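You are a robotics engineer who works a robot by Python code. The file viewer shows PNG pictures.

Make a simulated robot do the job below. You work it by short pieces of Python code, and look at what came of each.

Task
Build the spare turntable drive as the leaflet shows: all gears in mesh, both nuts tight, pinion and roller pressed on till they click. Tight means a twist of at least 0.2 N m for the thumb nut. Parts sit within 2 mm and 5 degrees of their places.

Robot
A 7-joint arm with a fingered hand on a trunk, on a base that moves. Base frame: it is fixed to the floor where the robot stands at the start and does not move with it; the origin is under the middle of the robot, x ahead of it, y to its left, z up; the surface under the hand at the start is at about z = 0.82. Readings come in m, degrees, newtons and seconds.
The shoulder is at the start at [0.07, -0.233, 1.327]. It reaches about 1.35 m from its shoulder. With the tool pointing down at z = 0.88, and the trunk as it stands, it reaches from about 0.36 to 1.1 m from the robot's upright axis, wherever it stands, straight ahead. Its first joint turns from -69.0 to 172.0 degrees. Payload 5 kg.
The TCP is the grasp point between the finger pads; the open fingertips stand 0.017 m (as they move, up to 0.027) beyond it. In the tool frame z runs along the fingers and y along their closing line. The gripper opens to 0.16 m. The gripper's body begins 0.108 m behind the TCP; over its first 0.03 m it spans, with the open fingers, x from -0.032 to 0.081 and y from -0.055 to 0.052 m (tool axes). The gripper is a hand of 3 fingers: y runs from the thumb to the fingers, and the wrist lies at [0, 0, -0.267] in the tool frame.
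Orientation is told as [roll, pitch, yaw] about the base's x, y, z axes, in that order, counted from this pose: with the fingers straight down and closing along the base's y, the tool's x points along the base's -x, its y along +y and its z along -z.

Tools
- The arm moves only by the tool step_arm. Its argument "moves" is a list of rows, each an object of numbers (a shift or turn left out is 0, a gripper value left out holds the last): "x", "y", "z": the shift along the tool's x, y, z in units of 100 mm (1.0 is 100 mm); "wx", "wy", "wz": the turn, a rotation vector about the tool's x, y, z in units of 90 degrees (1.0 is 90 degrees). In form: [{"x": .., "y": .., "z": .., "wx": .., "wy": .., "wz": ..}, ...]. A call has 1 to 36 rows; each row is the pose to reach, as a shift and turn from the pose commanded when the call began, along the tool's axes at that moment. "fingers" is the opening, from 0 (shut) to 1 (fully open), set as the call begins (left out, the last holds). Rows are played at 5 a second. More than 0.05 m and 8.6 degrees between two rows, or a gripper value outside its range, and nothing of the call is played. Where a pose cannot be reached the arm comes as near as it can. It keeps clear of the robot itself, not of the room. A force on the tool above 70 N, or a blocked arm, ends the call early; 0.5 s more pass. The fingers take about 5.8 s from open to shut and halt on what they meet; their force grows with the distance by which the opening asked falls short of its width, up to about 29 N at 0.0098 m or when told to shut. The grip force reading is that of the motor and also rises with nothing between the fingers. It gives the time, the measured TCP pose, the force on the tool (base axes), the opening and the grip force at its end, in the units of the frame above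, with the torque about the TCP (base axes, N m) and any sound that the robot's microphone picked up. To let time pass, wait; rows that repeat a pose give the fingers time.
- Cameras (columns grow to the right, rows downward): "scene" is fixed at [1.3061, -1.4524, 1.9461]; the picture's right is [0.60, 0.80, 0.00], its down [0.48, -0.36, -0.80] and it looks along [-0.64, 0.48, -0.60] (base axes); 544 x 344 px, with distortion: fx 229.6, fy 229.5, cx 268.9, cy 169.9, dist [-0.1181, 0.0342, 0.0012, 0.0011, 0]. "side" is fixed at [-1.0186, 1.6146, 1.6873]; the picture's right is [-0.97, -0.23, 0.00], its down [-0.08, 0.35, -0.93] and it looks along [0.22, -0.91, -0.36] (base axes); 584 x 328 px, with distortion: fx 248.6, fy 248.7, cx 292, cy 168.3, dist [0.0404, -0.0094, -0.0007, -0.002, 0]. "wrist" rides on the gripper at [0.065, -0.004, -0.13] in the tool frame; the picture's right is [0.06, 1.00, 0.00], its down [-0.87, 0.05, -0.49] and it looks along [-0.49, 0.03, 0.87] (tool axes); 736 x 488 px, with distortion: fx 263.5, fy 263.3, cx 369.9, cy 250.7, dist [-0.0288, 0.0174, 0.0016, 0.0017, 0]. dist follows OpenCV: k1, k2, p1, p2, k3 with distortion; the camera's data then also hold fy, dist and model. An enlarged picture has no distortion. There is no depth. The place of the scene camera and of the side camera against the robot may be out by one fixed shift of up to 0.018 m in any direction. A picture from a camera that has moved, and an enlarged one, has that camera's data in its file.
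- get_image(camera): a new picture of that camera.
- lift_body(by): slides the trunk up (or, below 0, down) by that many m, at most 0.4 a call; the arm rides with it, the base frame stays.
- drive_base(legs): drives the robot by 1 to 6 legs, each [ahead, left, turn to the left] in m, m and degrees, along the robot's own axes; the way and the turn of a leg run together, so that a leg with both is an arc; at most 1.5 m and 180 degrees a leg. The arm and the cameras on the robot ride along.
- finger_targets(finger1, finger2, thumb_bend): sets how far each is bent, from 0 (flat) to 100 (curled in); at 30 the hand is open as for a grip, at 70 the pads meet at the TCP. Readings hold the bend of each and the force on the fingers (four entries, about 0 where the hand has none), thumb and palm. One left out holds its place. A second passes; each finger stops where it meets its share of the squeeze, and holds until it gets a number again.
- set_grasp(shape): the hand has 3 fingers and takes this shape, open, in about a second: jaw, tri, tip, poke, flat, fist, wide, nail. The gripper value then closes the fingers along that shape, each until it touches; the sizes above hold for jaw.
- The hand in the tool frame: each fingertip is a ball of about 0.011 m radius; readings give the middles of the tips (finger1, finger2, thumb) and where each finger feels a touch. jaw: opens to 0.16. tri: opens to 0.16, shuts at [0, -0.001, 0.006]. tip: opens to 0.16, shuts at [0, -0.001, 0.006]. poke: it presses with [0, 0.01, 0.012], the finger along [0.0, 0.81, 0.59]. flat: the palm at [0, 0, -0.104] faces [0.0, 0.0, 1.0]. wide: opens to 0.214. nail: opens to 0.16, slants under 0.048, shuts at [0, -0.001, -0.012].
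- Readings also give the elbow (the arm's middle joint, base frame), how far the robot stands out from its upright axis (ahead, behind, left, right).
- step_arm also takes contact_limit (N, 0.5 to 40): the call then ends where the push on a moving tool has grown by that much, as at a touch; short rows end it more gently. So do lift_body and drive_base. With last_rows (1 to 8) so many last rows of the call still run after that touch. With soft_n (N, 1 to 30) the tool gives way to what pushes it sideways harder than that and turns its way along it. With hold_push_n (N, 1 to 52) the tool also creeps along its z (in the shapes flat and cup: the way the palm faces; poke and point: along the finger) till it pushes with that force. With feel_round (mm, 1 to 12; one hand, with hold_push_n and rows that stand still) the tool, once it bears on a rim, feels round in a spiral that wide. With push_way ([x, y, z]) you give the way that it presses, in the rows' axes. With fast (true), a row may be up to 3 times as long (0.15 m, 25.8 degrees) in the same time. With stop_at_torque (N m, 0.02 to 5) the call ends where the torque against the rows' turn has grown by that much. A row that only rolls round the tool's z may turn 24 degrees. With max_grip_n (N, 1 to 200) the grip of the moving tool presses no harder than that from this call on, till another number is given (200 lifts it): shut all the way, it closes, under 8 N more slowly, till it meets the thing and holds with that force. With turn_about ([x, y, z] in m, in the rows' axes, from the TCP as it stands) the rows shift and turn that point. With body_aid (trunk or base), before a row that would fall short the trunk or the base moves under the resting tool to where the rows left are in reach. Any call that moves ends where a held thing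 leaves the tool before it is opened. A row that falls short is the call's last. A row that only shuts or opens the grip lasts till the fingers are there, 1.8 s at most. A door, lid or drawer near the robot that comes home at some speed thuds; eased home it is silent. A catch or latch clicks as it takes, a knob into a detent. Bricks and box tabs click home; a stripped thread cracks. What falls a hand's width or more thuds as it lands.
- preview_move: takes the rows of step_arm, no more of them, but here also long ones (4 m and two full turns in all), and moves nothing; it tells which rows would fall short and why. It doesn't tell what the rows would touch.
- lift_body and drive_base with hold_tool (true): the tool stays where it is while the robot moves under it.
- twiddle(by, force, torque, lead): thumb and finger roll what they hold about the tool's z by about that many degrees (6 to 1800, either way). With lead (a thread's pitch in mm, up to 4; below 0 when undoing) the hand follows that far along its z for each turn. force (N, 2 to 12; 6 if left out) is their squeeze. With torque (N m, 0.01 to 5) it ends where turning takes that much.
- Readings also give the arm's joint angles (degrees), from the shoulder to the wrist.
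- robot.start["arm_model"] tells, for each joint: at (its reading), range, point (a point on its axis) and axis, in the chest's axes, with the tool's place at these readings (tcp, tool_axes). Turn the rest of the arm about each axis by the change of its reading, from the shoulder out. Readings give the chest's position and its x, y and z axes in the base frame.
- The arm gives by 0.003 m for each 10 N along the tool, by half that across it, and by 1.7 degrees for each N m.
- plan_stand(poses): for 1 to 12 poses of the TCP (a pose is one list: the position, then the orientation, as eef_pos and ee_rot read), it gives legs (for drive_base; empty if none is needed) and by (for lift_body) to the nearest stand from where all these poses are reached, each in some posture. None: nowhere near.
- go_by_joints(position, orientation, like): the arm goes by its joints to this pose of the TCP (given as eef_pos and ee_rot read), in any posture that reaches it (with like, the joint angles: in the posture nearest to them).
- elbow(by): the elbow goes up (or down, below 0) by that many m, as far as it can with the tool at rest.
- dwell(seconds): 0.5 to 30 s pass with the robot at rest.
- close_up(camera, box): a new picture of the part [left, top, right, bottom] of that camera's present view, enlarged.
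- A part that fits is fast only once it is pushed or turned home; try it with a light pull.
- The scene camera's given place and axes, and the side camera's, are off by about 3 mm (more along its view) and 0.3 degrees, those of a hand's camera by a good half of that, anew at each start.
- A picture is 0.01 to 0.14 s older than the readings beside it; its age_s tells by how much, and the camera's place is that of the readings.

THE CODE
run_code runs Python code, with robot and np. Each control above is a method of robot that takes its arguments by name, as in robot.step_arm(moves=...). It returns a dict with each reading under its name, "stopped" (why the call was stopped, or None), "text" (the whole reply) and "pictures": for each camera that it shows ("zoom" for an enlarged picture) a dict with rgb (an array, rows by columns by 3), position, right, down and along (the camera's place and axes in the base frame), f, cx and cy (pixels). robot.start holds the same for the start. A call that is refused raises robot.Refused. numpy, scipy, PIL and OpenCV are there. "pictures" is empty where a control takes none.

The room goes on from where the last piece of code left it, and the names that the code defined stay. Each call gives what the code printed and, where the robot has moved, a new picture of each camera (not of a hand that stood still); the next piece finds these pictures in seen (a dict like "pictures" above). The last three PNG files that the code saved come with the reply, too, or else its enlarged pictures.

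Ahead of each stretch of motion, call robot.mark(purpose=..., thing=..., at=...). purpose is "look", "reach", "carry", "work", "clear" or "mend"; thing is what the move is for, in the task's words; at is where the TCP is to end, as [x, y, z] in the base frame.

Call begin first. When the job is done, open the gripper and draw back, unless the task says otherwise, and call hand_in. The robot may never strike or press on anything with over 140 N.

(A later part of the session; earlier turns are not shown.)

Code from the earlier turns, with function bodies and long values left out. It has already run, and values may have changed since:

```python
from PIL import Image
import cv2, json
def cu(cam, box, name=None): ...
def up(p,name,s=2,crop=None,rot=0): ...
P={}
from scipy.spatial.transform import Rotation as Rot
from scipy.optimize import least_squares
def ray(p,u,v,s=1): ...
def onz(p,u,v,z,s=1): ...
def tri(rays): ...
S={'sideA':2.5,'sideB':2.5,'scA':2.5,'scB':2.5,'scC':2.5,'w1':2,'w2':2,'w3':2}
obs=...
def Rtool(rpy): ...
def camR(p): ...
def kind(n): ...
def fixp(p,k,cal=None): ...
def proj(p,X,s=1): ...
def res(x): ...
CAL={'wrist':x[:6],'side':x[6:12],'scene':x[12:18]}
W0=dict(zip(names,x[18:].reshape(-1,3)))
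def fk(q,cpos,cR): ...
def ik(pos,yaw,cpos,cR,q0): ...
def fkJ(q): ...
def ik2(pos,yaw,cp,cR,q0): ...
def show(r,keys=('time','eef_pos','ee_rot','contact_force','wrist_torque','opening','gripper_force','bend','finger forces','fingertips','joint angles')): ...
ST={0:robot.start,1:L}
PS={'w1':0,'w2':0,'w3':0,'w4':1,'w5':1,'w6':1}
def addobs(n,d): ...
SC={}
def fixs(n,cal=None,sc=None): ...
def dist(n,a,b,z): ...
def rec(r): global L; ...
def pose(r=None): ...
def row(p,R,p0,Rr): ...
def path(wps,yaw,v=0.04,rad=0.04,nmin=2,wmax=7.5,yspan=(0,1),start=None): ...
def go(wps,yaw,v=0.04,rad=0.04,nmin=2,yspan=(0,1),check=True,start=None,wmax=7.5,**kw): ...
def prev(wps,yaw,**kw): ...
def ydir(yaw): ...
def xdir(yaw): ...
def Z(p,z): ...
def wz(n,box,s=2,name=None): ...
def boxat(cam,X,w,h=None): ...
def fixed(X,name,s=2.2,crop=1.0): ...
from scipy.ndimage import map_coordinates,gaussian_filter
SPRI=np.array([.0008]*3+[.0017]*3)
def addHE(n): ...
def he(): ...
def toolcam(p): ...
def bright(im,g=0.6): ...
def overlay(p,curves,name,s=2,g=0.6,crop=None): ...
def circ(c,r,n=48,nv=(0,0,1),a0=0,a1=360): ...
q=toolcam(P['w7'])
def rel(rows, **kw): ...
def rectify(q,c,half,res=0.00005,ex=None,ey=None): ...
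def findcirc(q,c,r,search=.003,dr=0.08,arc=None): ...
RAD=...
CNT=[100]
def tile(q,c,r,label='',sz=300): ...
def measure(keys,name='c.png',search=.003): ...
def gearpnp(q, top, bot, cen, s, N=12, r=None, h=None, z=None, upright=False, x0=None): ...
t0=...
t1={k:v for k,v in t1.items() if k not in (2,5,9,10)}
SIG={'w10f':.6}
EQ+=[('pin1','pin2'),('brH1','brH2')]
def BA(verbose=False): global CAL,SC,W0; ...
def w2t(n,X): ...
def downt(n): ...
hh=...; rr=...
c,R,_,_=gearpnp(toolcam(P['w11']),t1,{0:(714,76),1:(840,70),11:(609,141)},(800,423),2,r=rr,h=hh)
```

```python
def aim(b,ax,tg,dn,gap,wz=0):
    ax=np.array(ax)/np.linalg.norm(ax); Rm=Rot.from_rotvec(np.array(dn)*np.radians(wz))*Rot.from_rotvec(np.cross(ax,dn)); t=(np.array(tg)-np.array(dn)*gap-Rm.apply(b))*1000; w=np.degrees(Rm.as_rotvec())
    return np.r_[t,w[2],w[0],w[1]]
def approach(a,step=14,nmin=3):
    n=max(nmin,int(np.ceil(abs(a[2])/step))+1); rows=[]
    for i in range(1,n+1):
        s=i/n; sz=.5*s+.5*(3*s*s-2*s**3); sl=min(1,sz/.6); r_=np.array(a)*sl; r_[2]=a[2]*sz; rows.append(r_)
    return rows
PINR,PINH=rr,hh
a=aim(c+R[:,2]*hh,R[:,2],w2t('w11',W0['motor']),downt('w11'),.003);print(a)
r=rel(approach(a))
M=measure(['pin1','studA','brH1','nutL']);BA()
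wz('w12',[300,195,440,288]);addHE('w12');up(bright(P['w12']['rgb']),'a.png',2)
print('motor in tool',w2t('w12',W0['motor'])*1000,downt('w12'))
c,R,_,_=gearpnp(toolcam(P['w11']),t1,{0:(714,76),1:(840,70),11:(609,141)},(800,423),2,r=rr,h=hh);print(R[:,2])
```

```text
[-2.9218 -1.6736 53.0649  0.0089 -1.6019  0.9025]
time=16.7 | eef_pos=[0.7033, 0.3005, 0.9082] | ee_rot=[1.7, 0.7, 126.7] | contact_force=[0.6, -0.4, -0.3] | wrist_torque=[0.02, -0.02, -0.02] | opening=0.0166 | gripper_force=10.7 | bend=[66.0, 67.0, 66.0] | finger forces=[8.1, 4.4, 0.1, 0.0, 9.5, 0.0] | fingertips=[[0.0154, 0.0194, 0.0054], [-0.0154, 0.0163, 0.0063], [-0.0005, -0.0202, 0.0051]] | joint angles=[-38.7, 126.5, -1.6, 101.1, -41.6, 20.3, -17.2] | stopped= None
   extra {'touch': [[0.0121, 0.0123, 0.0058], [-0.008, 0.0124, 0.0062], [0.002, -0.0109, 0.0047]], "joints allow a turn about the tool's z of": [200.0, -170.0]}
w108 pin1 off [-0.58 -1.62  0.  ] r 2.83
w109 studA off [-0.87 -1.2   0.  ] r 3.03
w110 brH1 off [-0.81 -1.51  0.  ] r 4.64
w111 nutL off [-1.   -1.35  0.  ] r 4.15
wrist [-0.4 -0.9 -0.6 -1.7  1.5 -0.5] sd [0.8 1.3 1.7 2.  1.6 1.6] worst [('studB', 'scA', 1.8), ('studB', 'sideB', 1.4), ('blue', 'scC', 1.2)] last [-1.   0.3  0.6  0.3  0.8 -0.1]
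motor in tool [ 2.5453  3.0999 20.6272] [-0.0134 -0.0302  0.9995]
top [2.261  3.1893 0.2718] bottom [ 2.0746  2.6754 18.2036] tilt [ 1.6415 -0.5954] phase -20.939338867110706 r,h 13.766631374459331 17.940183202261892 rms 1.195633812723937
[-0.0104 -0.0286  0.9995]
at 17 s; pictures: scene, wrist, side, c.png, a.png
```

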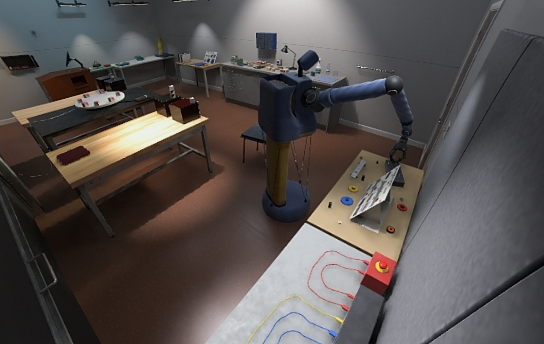

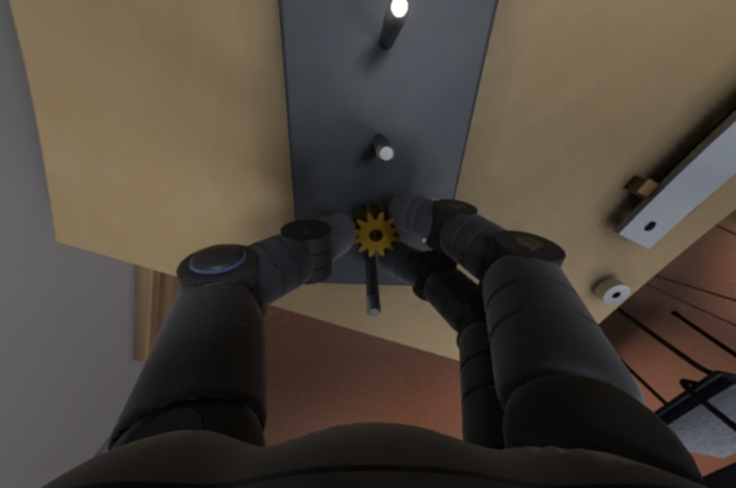

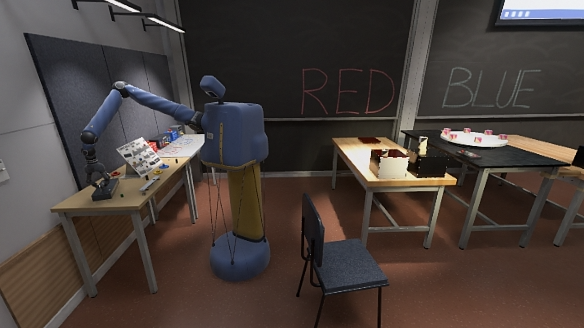

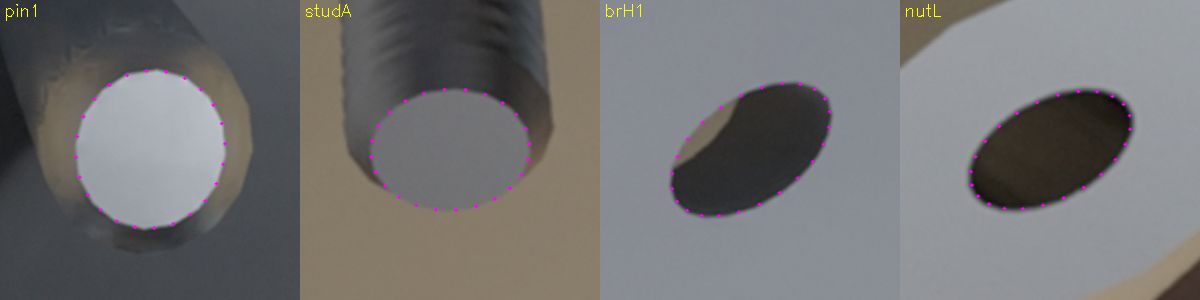

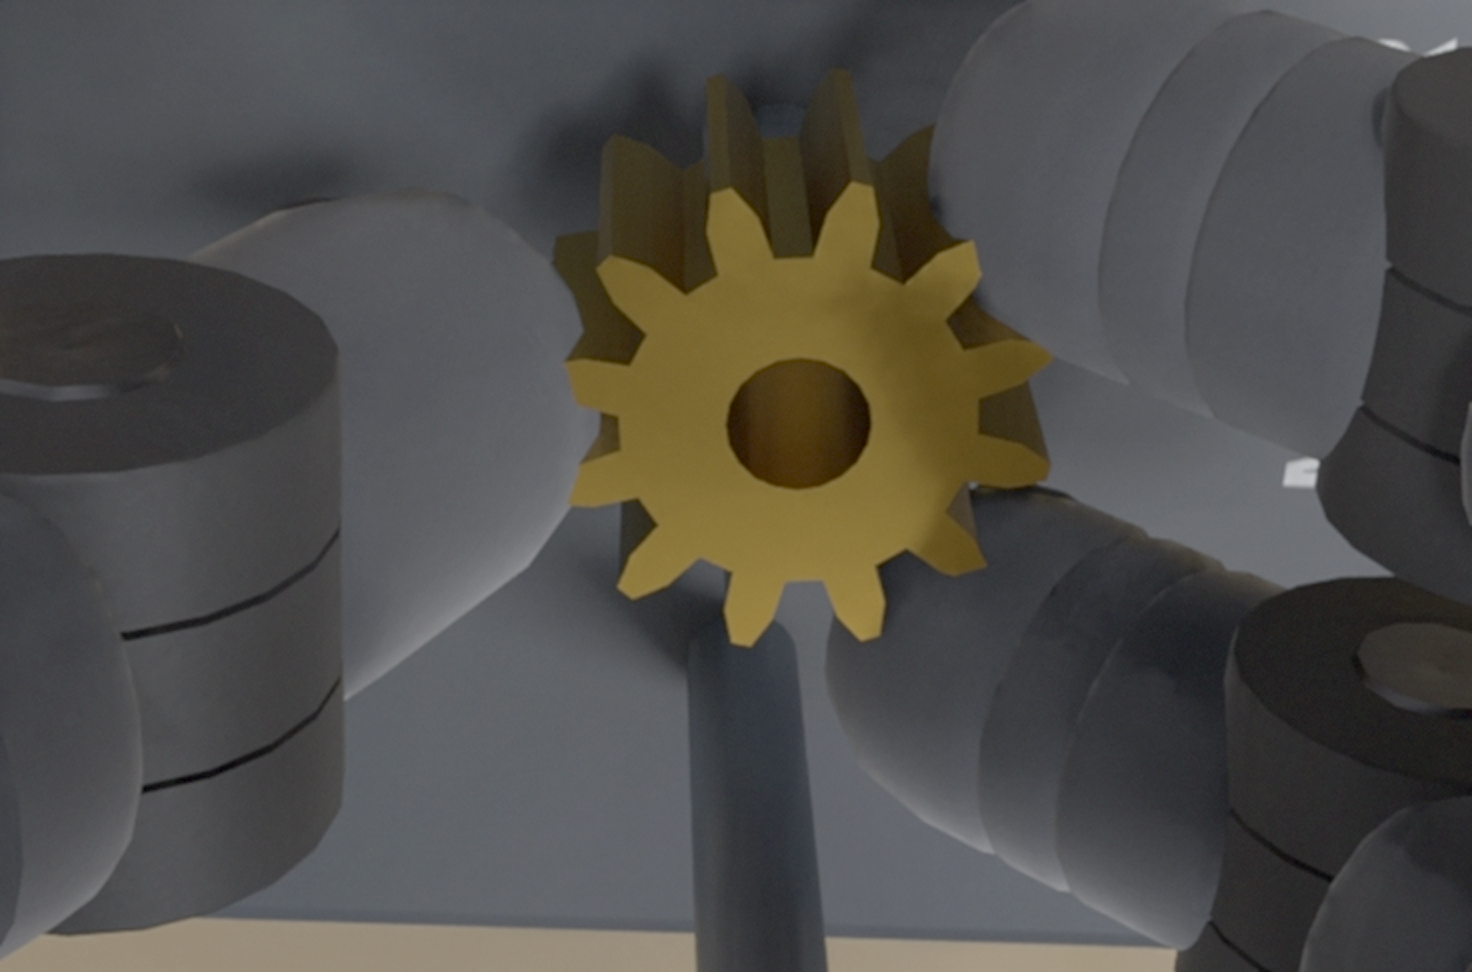

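```python
def slide(dx,dy,dn,zs,wz=0,**kw):
    return rel([[dx+dn[0]*z,dy+dn[1]*z,z,wz] for z in zs],**kw)
def look(box=[300,195,440,288],name='a.png',n='t'):
    wz(n,box);up(bright(P[n]['rgb']),name,2)
def tail(r): print([l for l in r['text'].split('\n') if l.split(':')[0] not in robot.start and not l.startswith(('touch','joints'))])
dn=downt('w12')
robot.mark(purpose='work',thing='pinion',at=[0.7033,0.2995,0.888])
r=slide(.45,.45,dn,[1,2.5,4,6,8,10,12,14,16,18,19.5,21,22.5,24],contact_limit=12)
look();fixed(W0['motor'],'b.png',crop=.5)
```

```text
time=19.7 | eef_pos=[0.7039, 0.3005, 0.8879] | ee_rot=[1.4, 0.8, 126.6] | contact_force=[2.8, -5.9, 9.4] | wrist_torque=[0.03, -0.12, -0.01] | opening=0.0169 | gripper_force=15.3 | bend=[65.0, 67.0, 66.0] | finger forces=[13.1, 5.6, 0.0, 0.0, 19.3, 0.0] | fingertips=[[0.0154, 0.0194, 0.0054], [-0.0155, 0.0163, 0.005], [-0.0005, -0.0175, 0.0034]] | joint angles=[-41.3, 126.1, -0.7, 100.3, -40.4, 19.2, -17.2] | stopped= None
   extra {'touch': [[0.0122, 0.0144, 0.0064], [-0.0089, 0.0117, 0.0047], [-0.0012, -0.0124, 0.0088]], "joints allow a turn about the tool's z of": [200.0, -170.0], 'heard': 'snap'}
at 20 s; pictures: scene, wrist, side, a.png, b.png
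```

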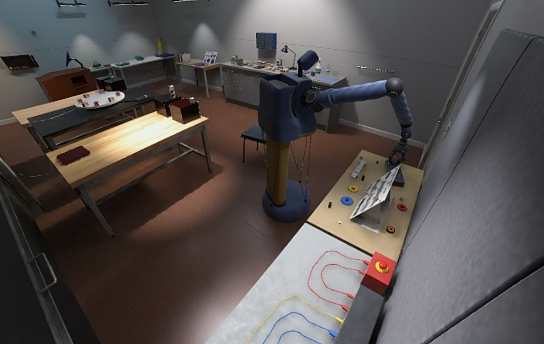

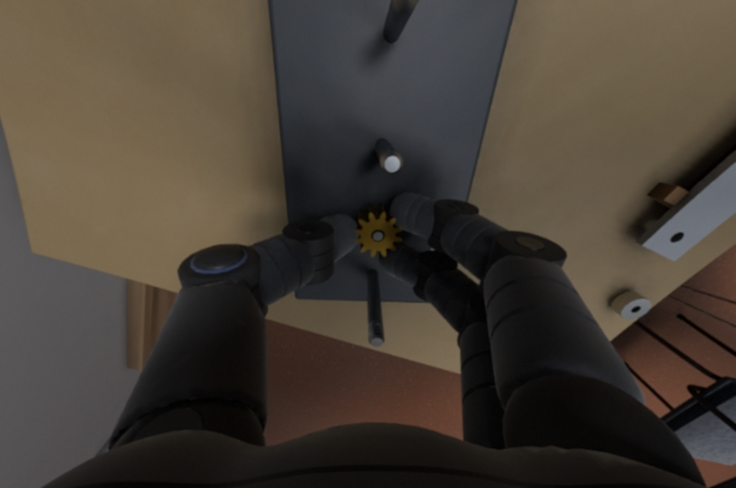

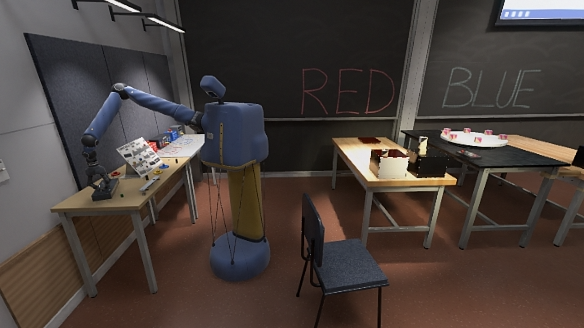

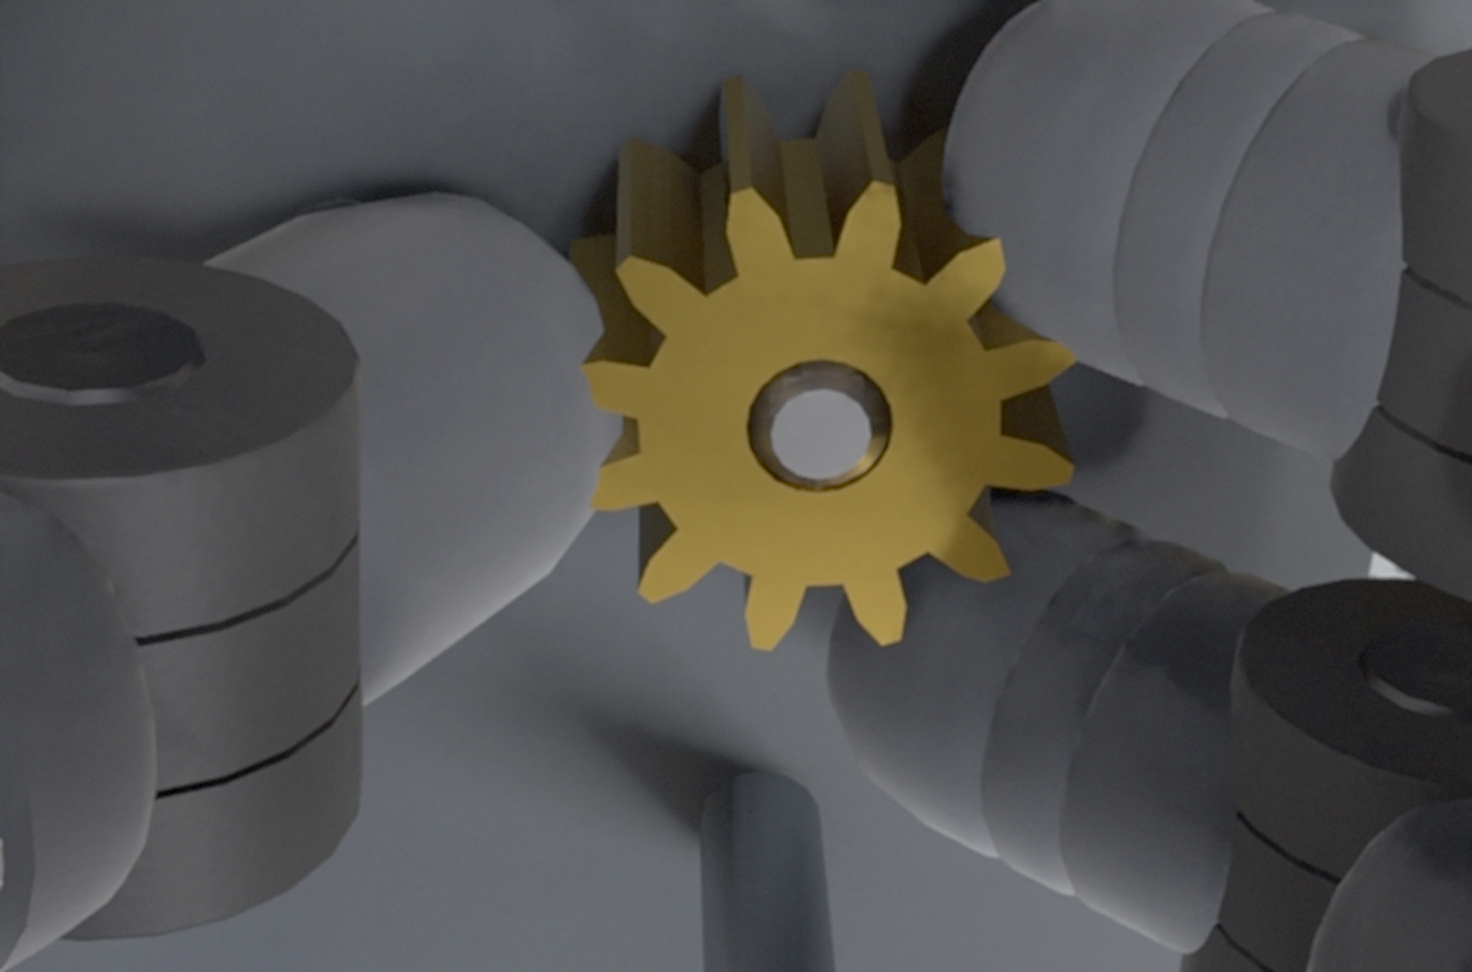

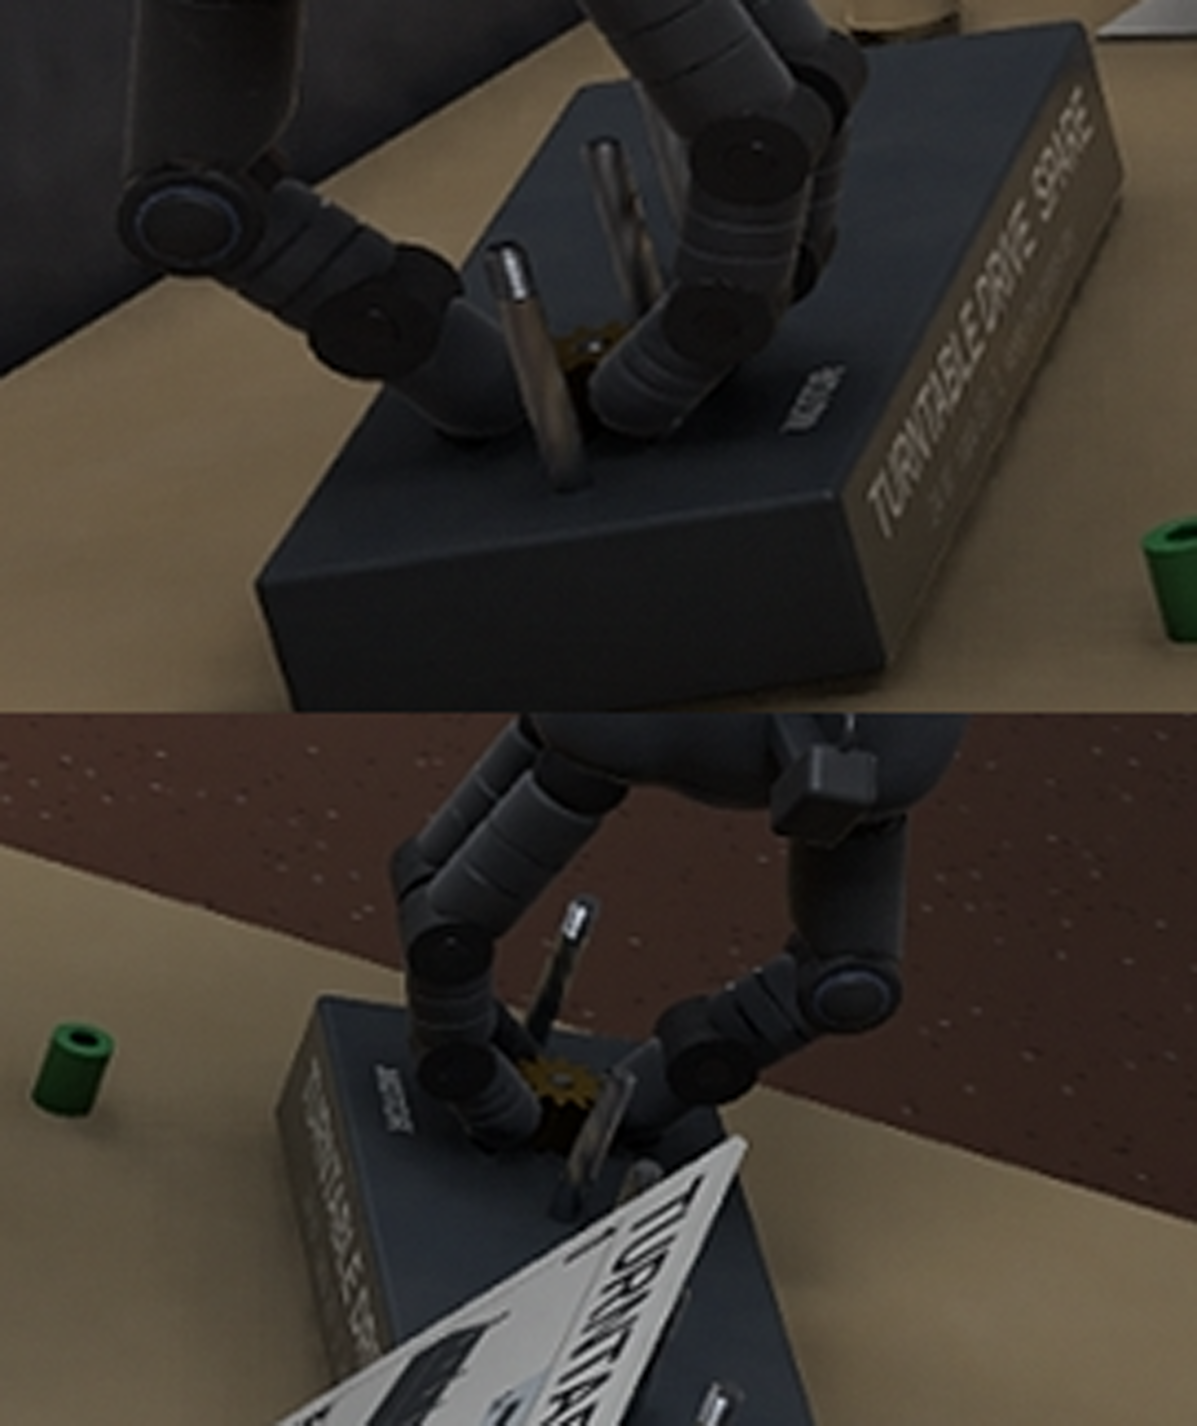

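```python
r=slide(0,0,dn,[-2.5,-4.3,-4.3,-4.3])
look()
```

```text
time=20.6 | eef_pos=[0.7038, 0.3003, 0.8884] | ee_rot=[1.6, 0.9, 126.8] | contact_force=[0.4, -2.0, -0.4] | wrist_torque=[-0.03, 0.04, -0.03] | opening=0.0168 | gripper_force=14.9 | bend=[65.0, 67.0, 66.0] | finger forces=[11.7, 5.4, 0.0, 0.0, 13.1, 0.1] | fingertips=[[0.0154, 0.0194, 0.0054], [-0.0155, 0.0163, 0.005], [-0.0005, -0.0175, 0.0034]] | joint angles=[-41.1, 126.1, -0.8, 100.5, -40.5, 19.3, -17.2] | stopped= None
   extra {'mean force': [1.13, -2.57, 0.8], 'touch': [[0.0118, 0.0127, 0.0062], [-0.0095, 0.0129, 0.0054], [0.0015, -0.0099, 0.0039]], "joints allow a turn about the tool's z of": [200.0, -170.0]}
at 21 s; pictures: scene, wrist, side, a.png
```

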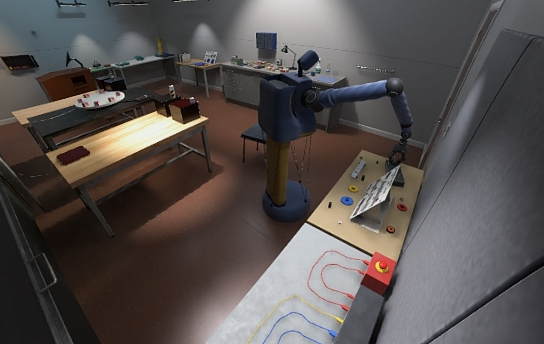

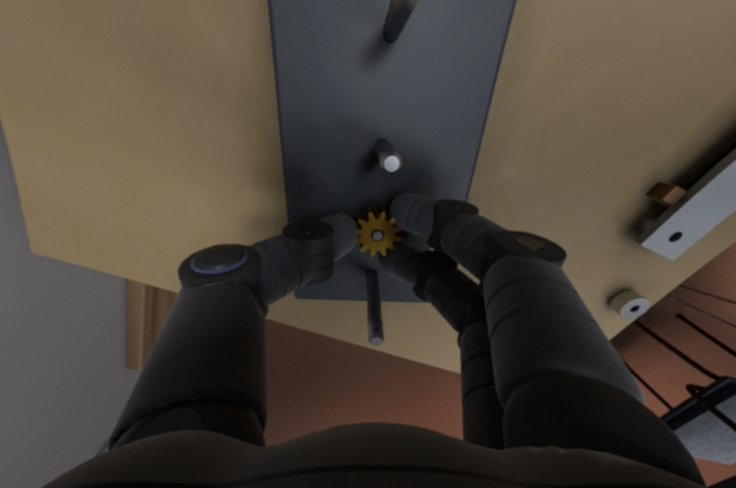

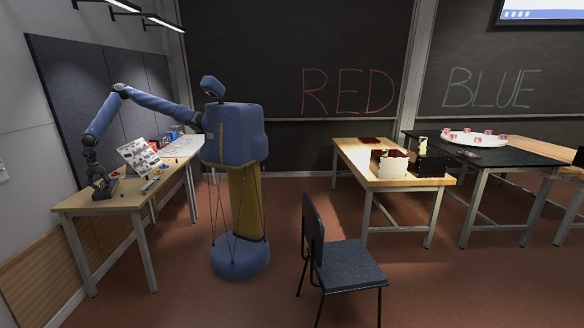

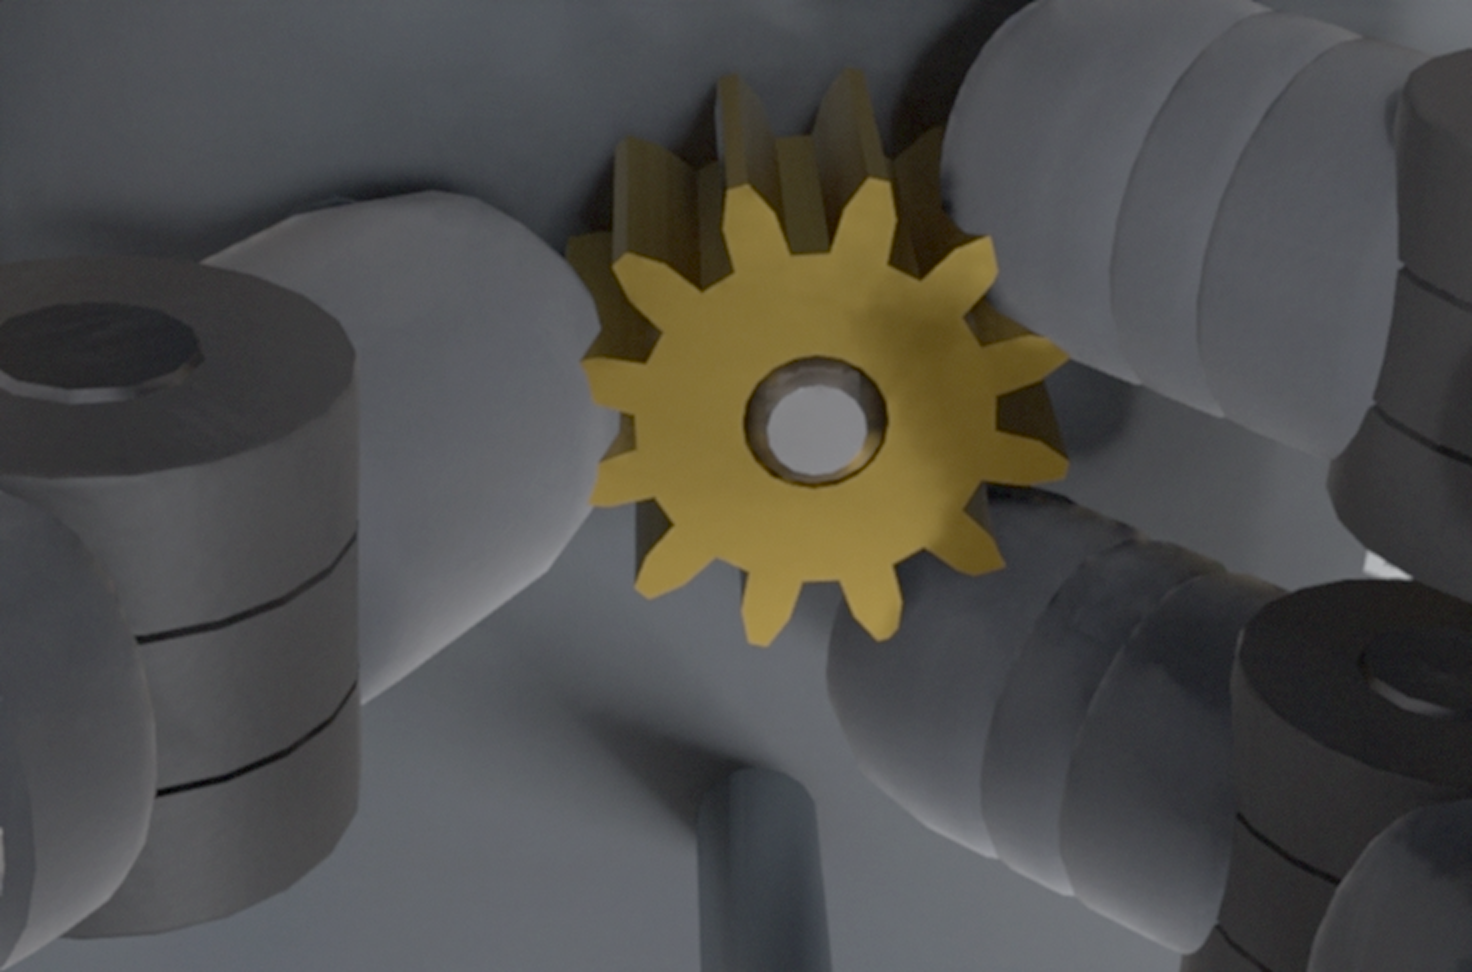

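```python
r=slide(0,0,dn,[-1.3,-1.3,-1.3])
qs=fixp(cu('side',boxat('side',[.413,.304,.90],80)),'side');qc=fixp(cu('scene',boxat('scene',[.413,.304,.90],80)),'scene')
print(proj(qs,W0['pinion'],2.2)-[44,0],proj(qc,W0['pinion'],2.2)+[0,717-22])
os_=proj(qs,W0['pinion'],2.2)[0]-[631,480]; oc_=proj(qc,W0['pinion'],2.2)[0]-[550,1167]
qw=dict(robot.start['pictures']['wrist']);qw.update({k:fixs('w7')[k] for k in ('position','right','down','along')})
for nm,w,c_,s_ in [('thD',(282,227),(654,1112),(490,374)),('thM',(187,263),(679,1085),(419,304)),('f1D',(477,208),(478,1090),(682,402)),('f1M',(562,250),(474,1028),(688,317))]:
    x,e=tri([ray(qw,*w),ray(qc,*(oc_+c_),2.2)]); xt=w2t('w7',x); print(nm,xt*1000,e,'other face',w2t('w7',onz(qs,*(os_+s_),x[2],2.2))*1000)
look()
```

```text
time=21.3 | eef_pos=[0.704, 0.2997, 0.89] | ee_rot=[1.6, 0.9, 126.8] | contact_force=[-2.0, -0.7, -3.1] | wrist_torque=[-0.01, -0.01, -0.02] | opening=0.0168 | gripper_force=14.7 | bend=[65.0, 67.0, 66.0] | finger forces=[11.0, 6.5, 0.0, 0.0, 12.5, 0.1] | fingertips=[[0.0154, 0.0194, 0.0054], [-0.0147, 0.0163, 0.0049], [-0.0005, -0.0175, 0.0034]] | joint angles=[-41.0, 126.0, -0.9, 100.5, -40.5, 19.3, -17.2] | stopped= None
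   extra {'mean force': [-0.76, -1.53, -2.43], 'touch': [[0.0114, 0.0135, 0.0064], [-0.0088, 0.0122, 0.0056], [0.0023, -0.0097, 0.0044]], "joints allow a turn about the tool's z of": [200.0, -170.0]}
[[631.3019 479.3602]] [[ 549.9188 1166.3409]]
thD [ 11.8053 -46.2035 -25.73  ] [np.float64(7.2), np.float64(7.2)] other face [-24.131  -33.3961 -25.7588]
thM [ 15.747  -62.5933 -56.1225] [np.float64(0.2), np.float64(0.2)] other face [-17.3213 -61.6077 -56.1473]
f1D [ 25.8219  49.994  -12.3851] [np.float64(0.8), np.float64(0.8)] other face [-23.9514  47.9241 -12.4219]
f1M [ 27.2813  63.0167 -54.0188] [np.float64(0.3), np.float64(0.3)] other face [-24.8332  60.0489 -54.0572]
at 21 s; pictures: scene, wrist, side, a.png
```

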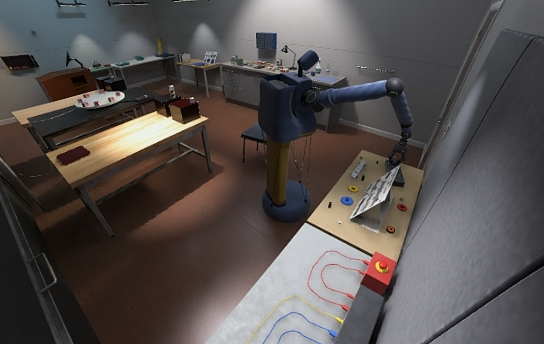

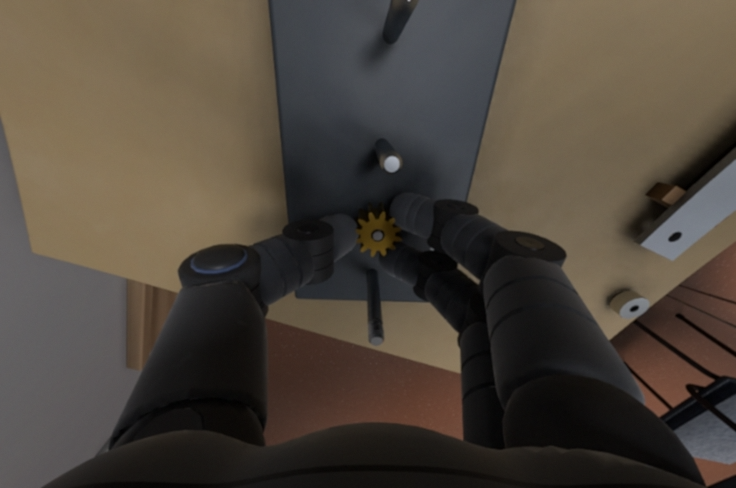

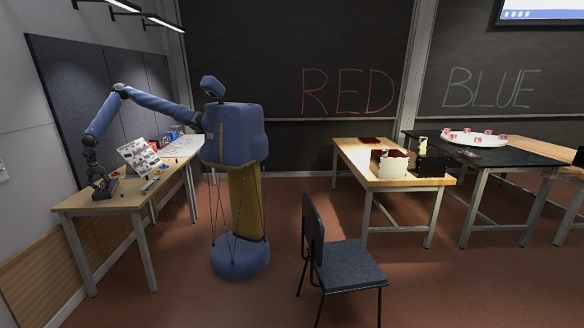

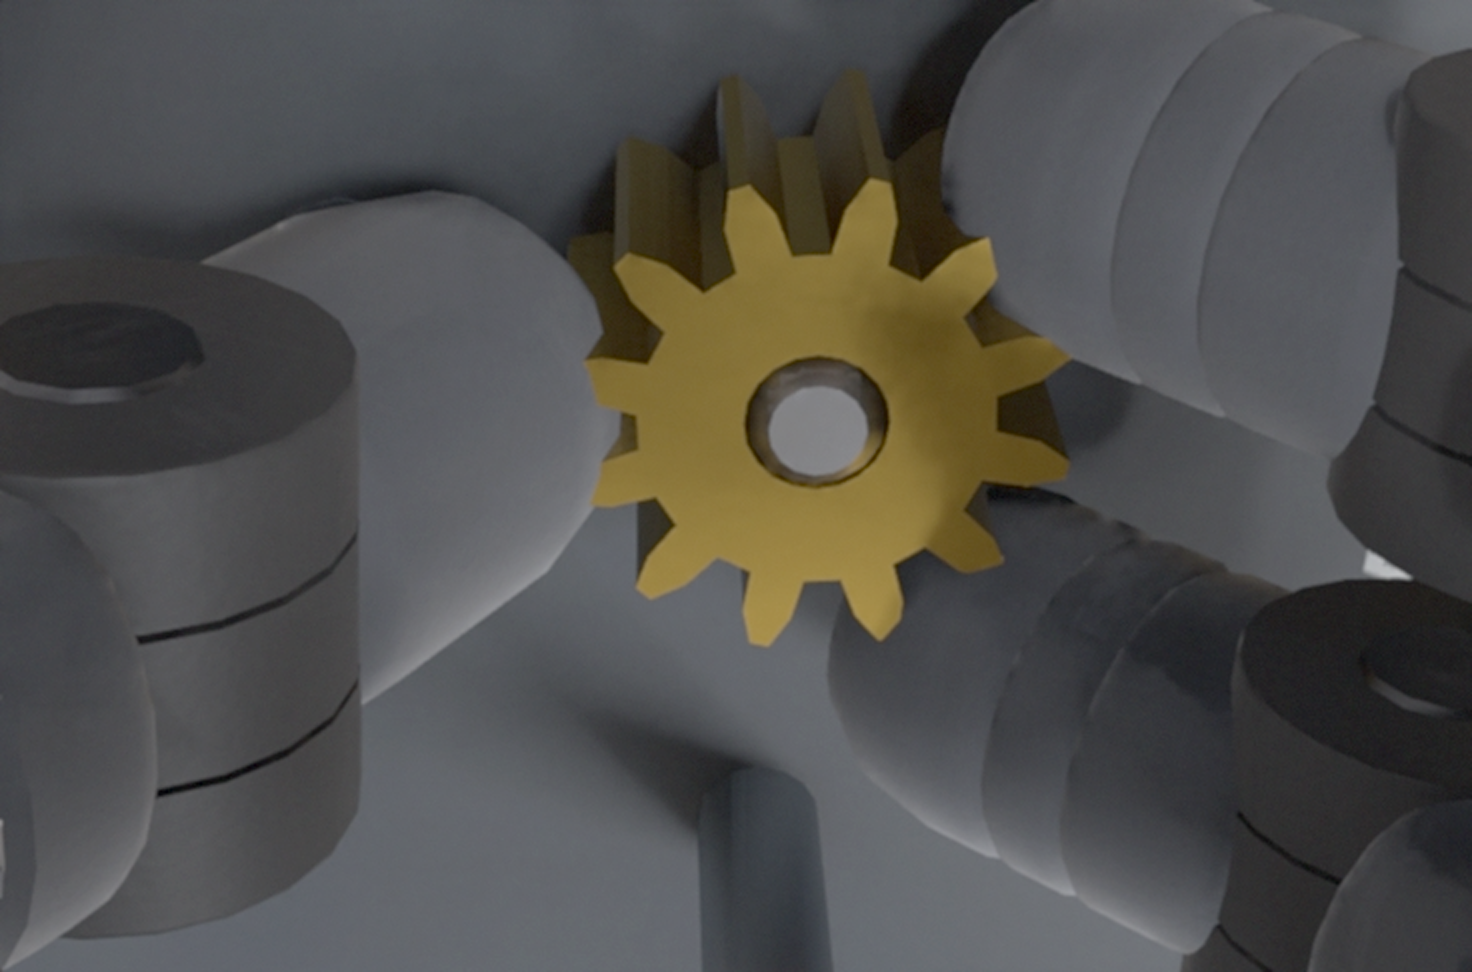

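```python
robot.mark(purpose='clear',thing='pinion',at=[0.704,0.2997,0.96])
r=rel([[0,0,0]],fingers=0.032/0.16)
yw=72; g=W0['green']-ydir(yw)*0.004
robot.mark(purpose='reach',thing='green sleeve',at=Z(g,.841).tolist())
p0,_=pose()
r=go([Z(p0,.975),Z(g,.965),Z(g,.872)],yw,rad=[.025,.05],yspan=(.2,.9),v=.035)
def gripaim(k,rad,yc,zg,name='a.png',n='t',x0=0.0):
    # part's top in the tool frame from the present picture; shift that puts its top at tool z=zg
    seen['wrist']=robot.get_image(camera='wrist')['pictures']['wrist']
    wz(n,boxat('wrist',W0[k],140));q=fixs(n);c,r=findcirc(q,W0[k],rad,.004);ct=w2t(n,c);d=downt(n)
    overlay(q,[circ(c,r)],name); sh=(ct-[x0,yc,zg])*1000; print(k,'in tool',ct*1000,'r',r*1000,'down',d,'shift',sh); return sh
M=measure(['green','brH1','nutL']);BA()
sh=gripaim('green',.009,.004,-.0027);addHE('t')
```

```text
time=22.6 | eef_pos=[0.7033, 0.2998, 0.8906] | ee_rot=[1.6, 0.9, 126.8] | contact_force=[-0.4, 1.1, 0.0] | wrist_torque=[-0.01, -0.02, 0.0] | opening=0.0331 | gripper_force=0.1 | bend=[62.0, 62.0, 62.0] | finger forces=[0.0, 0.0, 0.1, 0.1, 0.1, 0.0] | fingertips=[[0.0153, 0.0263, 0.0065], [-0.015, 0.0268, 0.0059], [-0.0001, -0.0274, 0.0057]] | joint angles=[-40.9, 126.1, -0.9, 100.5, -40.6, 19.3, -17.2] | stopped= None
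   extra {'mean force': [-1.08, -0.15, -0.87], "joints allow a turn about the tool's z of": [200.0, -170.0]}
time=25.9 | eef_pos=[0.5784, 0.2721, 0.8718] | ee_rot=[0.0, 0.0, 72.2] | contact_force=[-0.4, -0.5, 0.3] | wrist_torque=[0.01, 0.02, 0.02] | opening=0.0334 | gripper_force=0.0 | bend=[62.0, 62.0, 62.0] | finger forces=[0.1, 0.0, 0.0, 0.0, 0.0, 0.0] | fingertips=[[0.0153, 0.0263, 0.0065], [-0.015, 0.0268, 0.0059], [0.0005, -0.028, 0.0057]] | joint angles=[-40.0, 120.2, 6.5, 116.3, -47.3, 5.3, 46.1] | stopped= None
   extra {"joints allow a turn about the tool's z of": [130.0, -230.0]}
w112 green off [ 0.49 -0.28  0.  ] r 4.41
w113 brH1 off [2.19 0.59 0.  ] r 4.33
w114 nutL off [-0.22 -0.48  0.  ] r 4.28
wrist [ 0.4 -2.7 -1.  -4.7 -0.8 -0.2] sd [0.8 1.6 2.  2.2 1.6 1.6] worst [('brH1', 'w4', 2.2), ('studB', 'scA', 2.0), ('brH1', 'w105', 1.8)] last [  3.    0.1  -2.1   0.5 -23.5   0.8]
green in tool [-1.2727  5.93   28.9738] r 7.5679300869934805 down [-0.0024  0.016   0.9999] shift [-1.2727  1.93   31.6738]
at 26 s; pictures: scene, wrist, side, c.png, a.png
```

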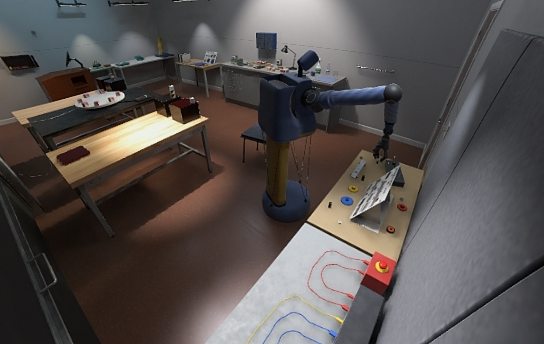

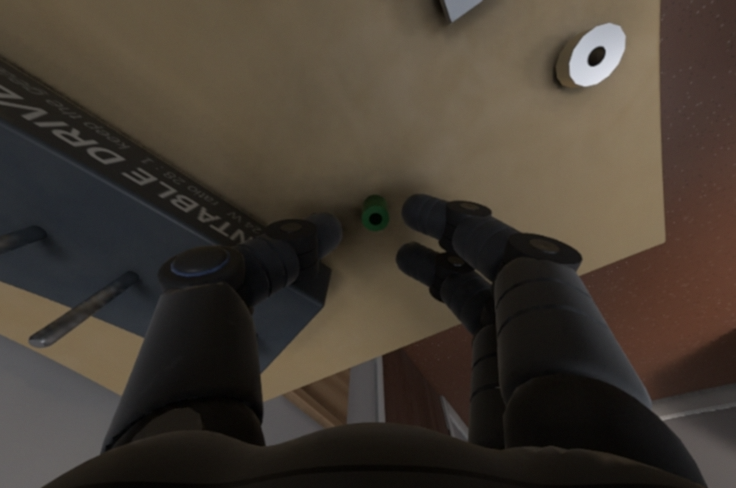

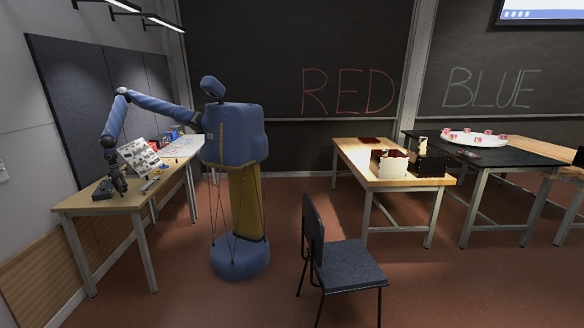

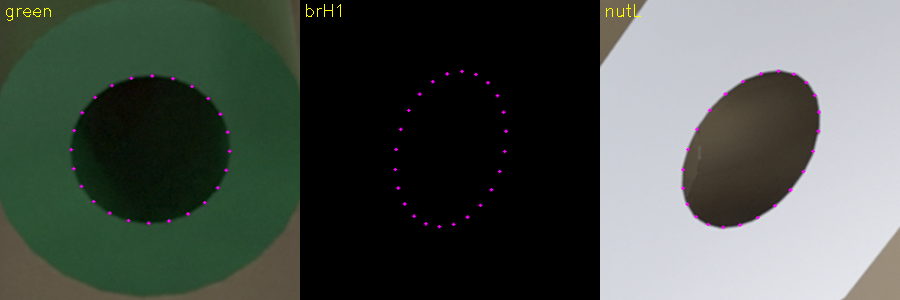

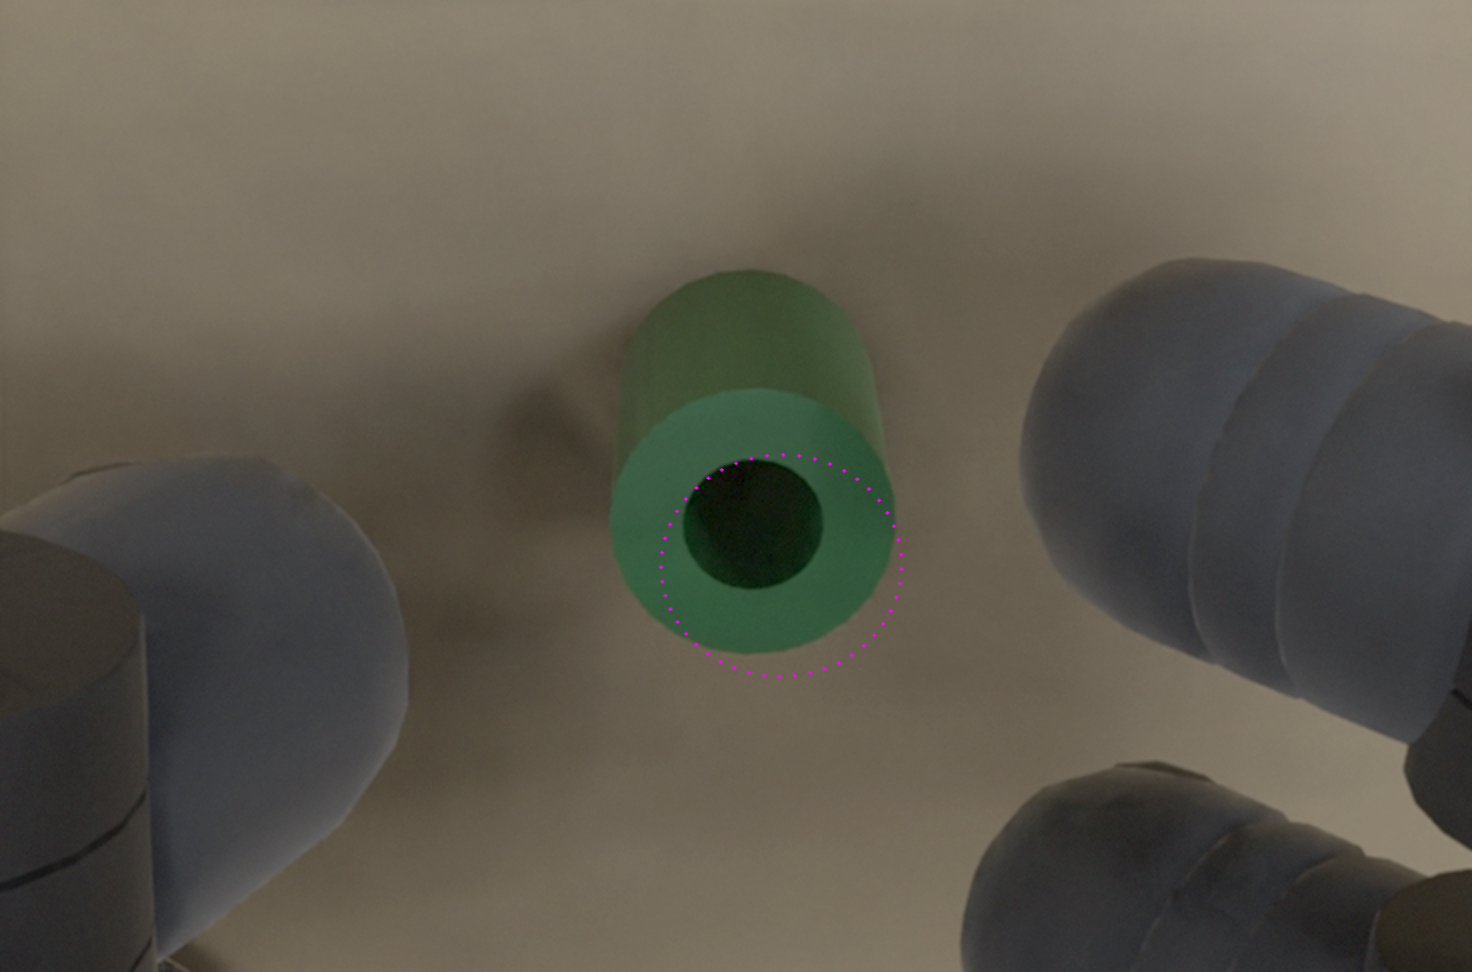

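```python
def dropobs(n):
    for k in obs: obs[k]=[o for o in obs[k] if o[0]!=n]
dropobs('w113');SC[PS['w113']]=np.zeros(6)
_measure=measure
def measure(keys,name='c.png',search=.003):
    cur=robot.get_image(camera='wrist')['pictures']['wrist']; ok=[]
    for k in keys:
        u,v=proj(cur,W0[k])[0]
        if 10<u<726 and 10<v<478 and (W0[k]-cur['position'])@cur['along']>0.3*np.linalg.norm(W0[k]-cur['position']): ok.append(k)
    return _measure(ok,name,search) if ok else {}
measure(['pin1']);BA()
def edgefit(q,model,x0,xs,win=(10,5,3,2),prior=None):
    # model(x)-> (pts Nx3, pts moved a little along the curve Nx3)
    g=np.log(q['rgb'].astype(float)+12);gx=gaussian_filter(g,(1,1,0),order=(0,1,0));gy=gaussian_filter(g,(1,1,0),order=(1,0,0)); x=np.array(x0,float)
    for w in win:
        A,B=model(x);a=proj(q,A);t=proj(q,B)-a;t/=np.linalg.norm(t,axis=1)[:,None];nn=np.c_[-t[:,1],t[:,0]]
        s=np.arange(-w,w+.01,.2);U=a[:,None]+nn[:,None]*s[None,:,None];co=[U[...,1],U[...,0]]
        m=np.sqrt(sum((map_coordinates(gx[...,k],co,order=3)*nn[:,:1]+map_coordinates(gy[...,k],co,order=3)*nn[:,1:])**2 for k in range(3)))
        i=m.argmax(1);E=U[np.arange(len(a)),i];ok=(i>0)&(i<len(s)-1)
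        f=lambda x:np.r_[((proj(q,model(x)[0])-E)*nn).sum(1)[ok],prior(x) if prior else []]
        so=least_squares(f,x,x_scale=xs,loss='cauchy',f_scale=max(.5,w/6));x=so.x
    return x,np.mean(np.abs(so.fun)<.8)*ok.mean()
def cylfit(q,c0,ri,ro,h,free=False,name='a.png',tilt0=(0,0),arcs=((-50,50),(130,230)),barc=(-50,50),win=(10,5,3,2)):
    def model(x):
        c=x[:3].copy(); R=Rot.from_rotvec([x[3],x[4],0]).as_matrix(); a,b,hh=ri,ro,h
        if free: c[2]=c0[2]; a,b,hh=x[2:5]; R=Rot.from_rotvec([*tilt0,0]).as_matrix()
        n=R[:,2]; f=lambda e:np.vstack([circ(c,a,40,n,e,360+e)]+[circ(c,b,20,n,u+e,v+e) for u,v in arcs]+[circ(c+n*hh,b,24,n,barc[0]+e,barc[1]+e)])
        return f(0),f(1)
    x,qual=edgefit(q,model,[c0[0],c0[1],ri,ro,h] if free else [*c0,*tilt0],[.001]*5 if free else [.001]*3+[.05]*2,win)
    if name: overlay(q,[model(x)[0]],name)
    if free: print('xy,ri,ro,h',x*1000,'q',round(qual,2)); return x
    n=Rot.from_rotvec([x[3],x[4],0]).as_matrix()[:,2]; print('top',x[:3]*1000,'bottom',(x[:3]+n*h)*1000,'tilt',np.degrees(x[3:5]),'q',round(qual,2)); return x[:3],n
sh=gripaim('green',.0044,.004,-.0027)
xg=cylfit(toolcam(P['t']),w2t('t',W0['green']),.0044,.009,.024,free=True);print(W0['green'])
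```

```text
w115 pin1 off [2.57 0.07 0.  ] r 2.85
wrist [-0.2 -1.  -0.6 -1.6  1.5 -0.5] sd [0.8 1.3 1.7 1.8 1.5 1.6] worst [('studB', 'scA', 1.8), ('studB', 'sideB', 1.3), ('blue', 'scC', 1.2)] last [ 0.3 -0.   0.9  0.3  0.9 -0.7]
green in tool [ 3.9175  7.3081 22.3173] r 4.813578665421113 down [-0.0011 -0.0023  1.    ] shift [ 3.9175  3.3081 25.0173]
xy,ri,ro,h [ 1.4253 11.206   3.8102  8.7999 26.7891] q 0.39
[0.5739 0.2718 0.8441]
at 26 s; pictures: c.png, a.png
```

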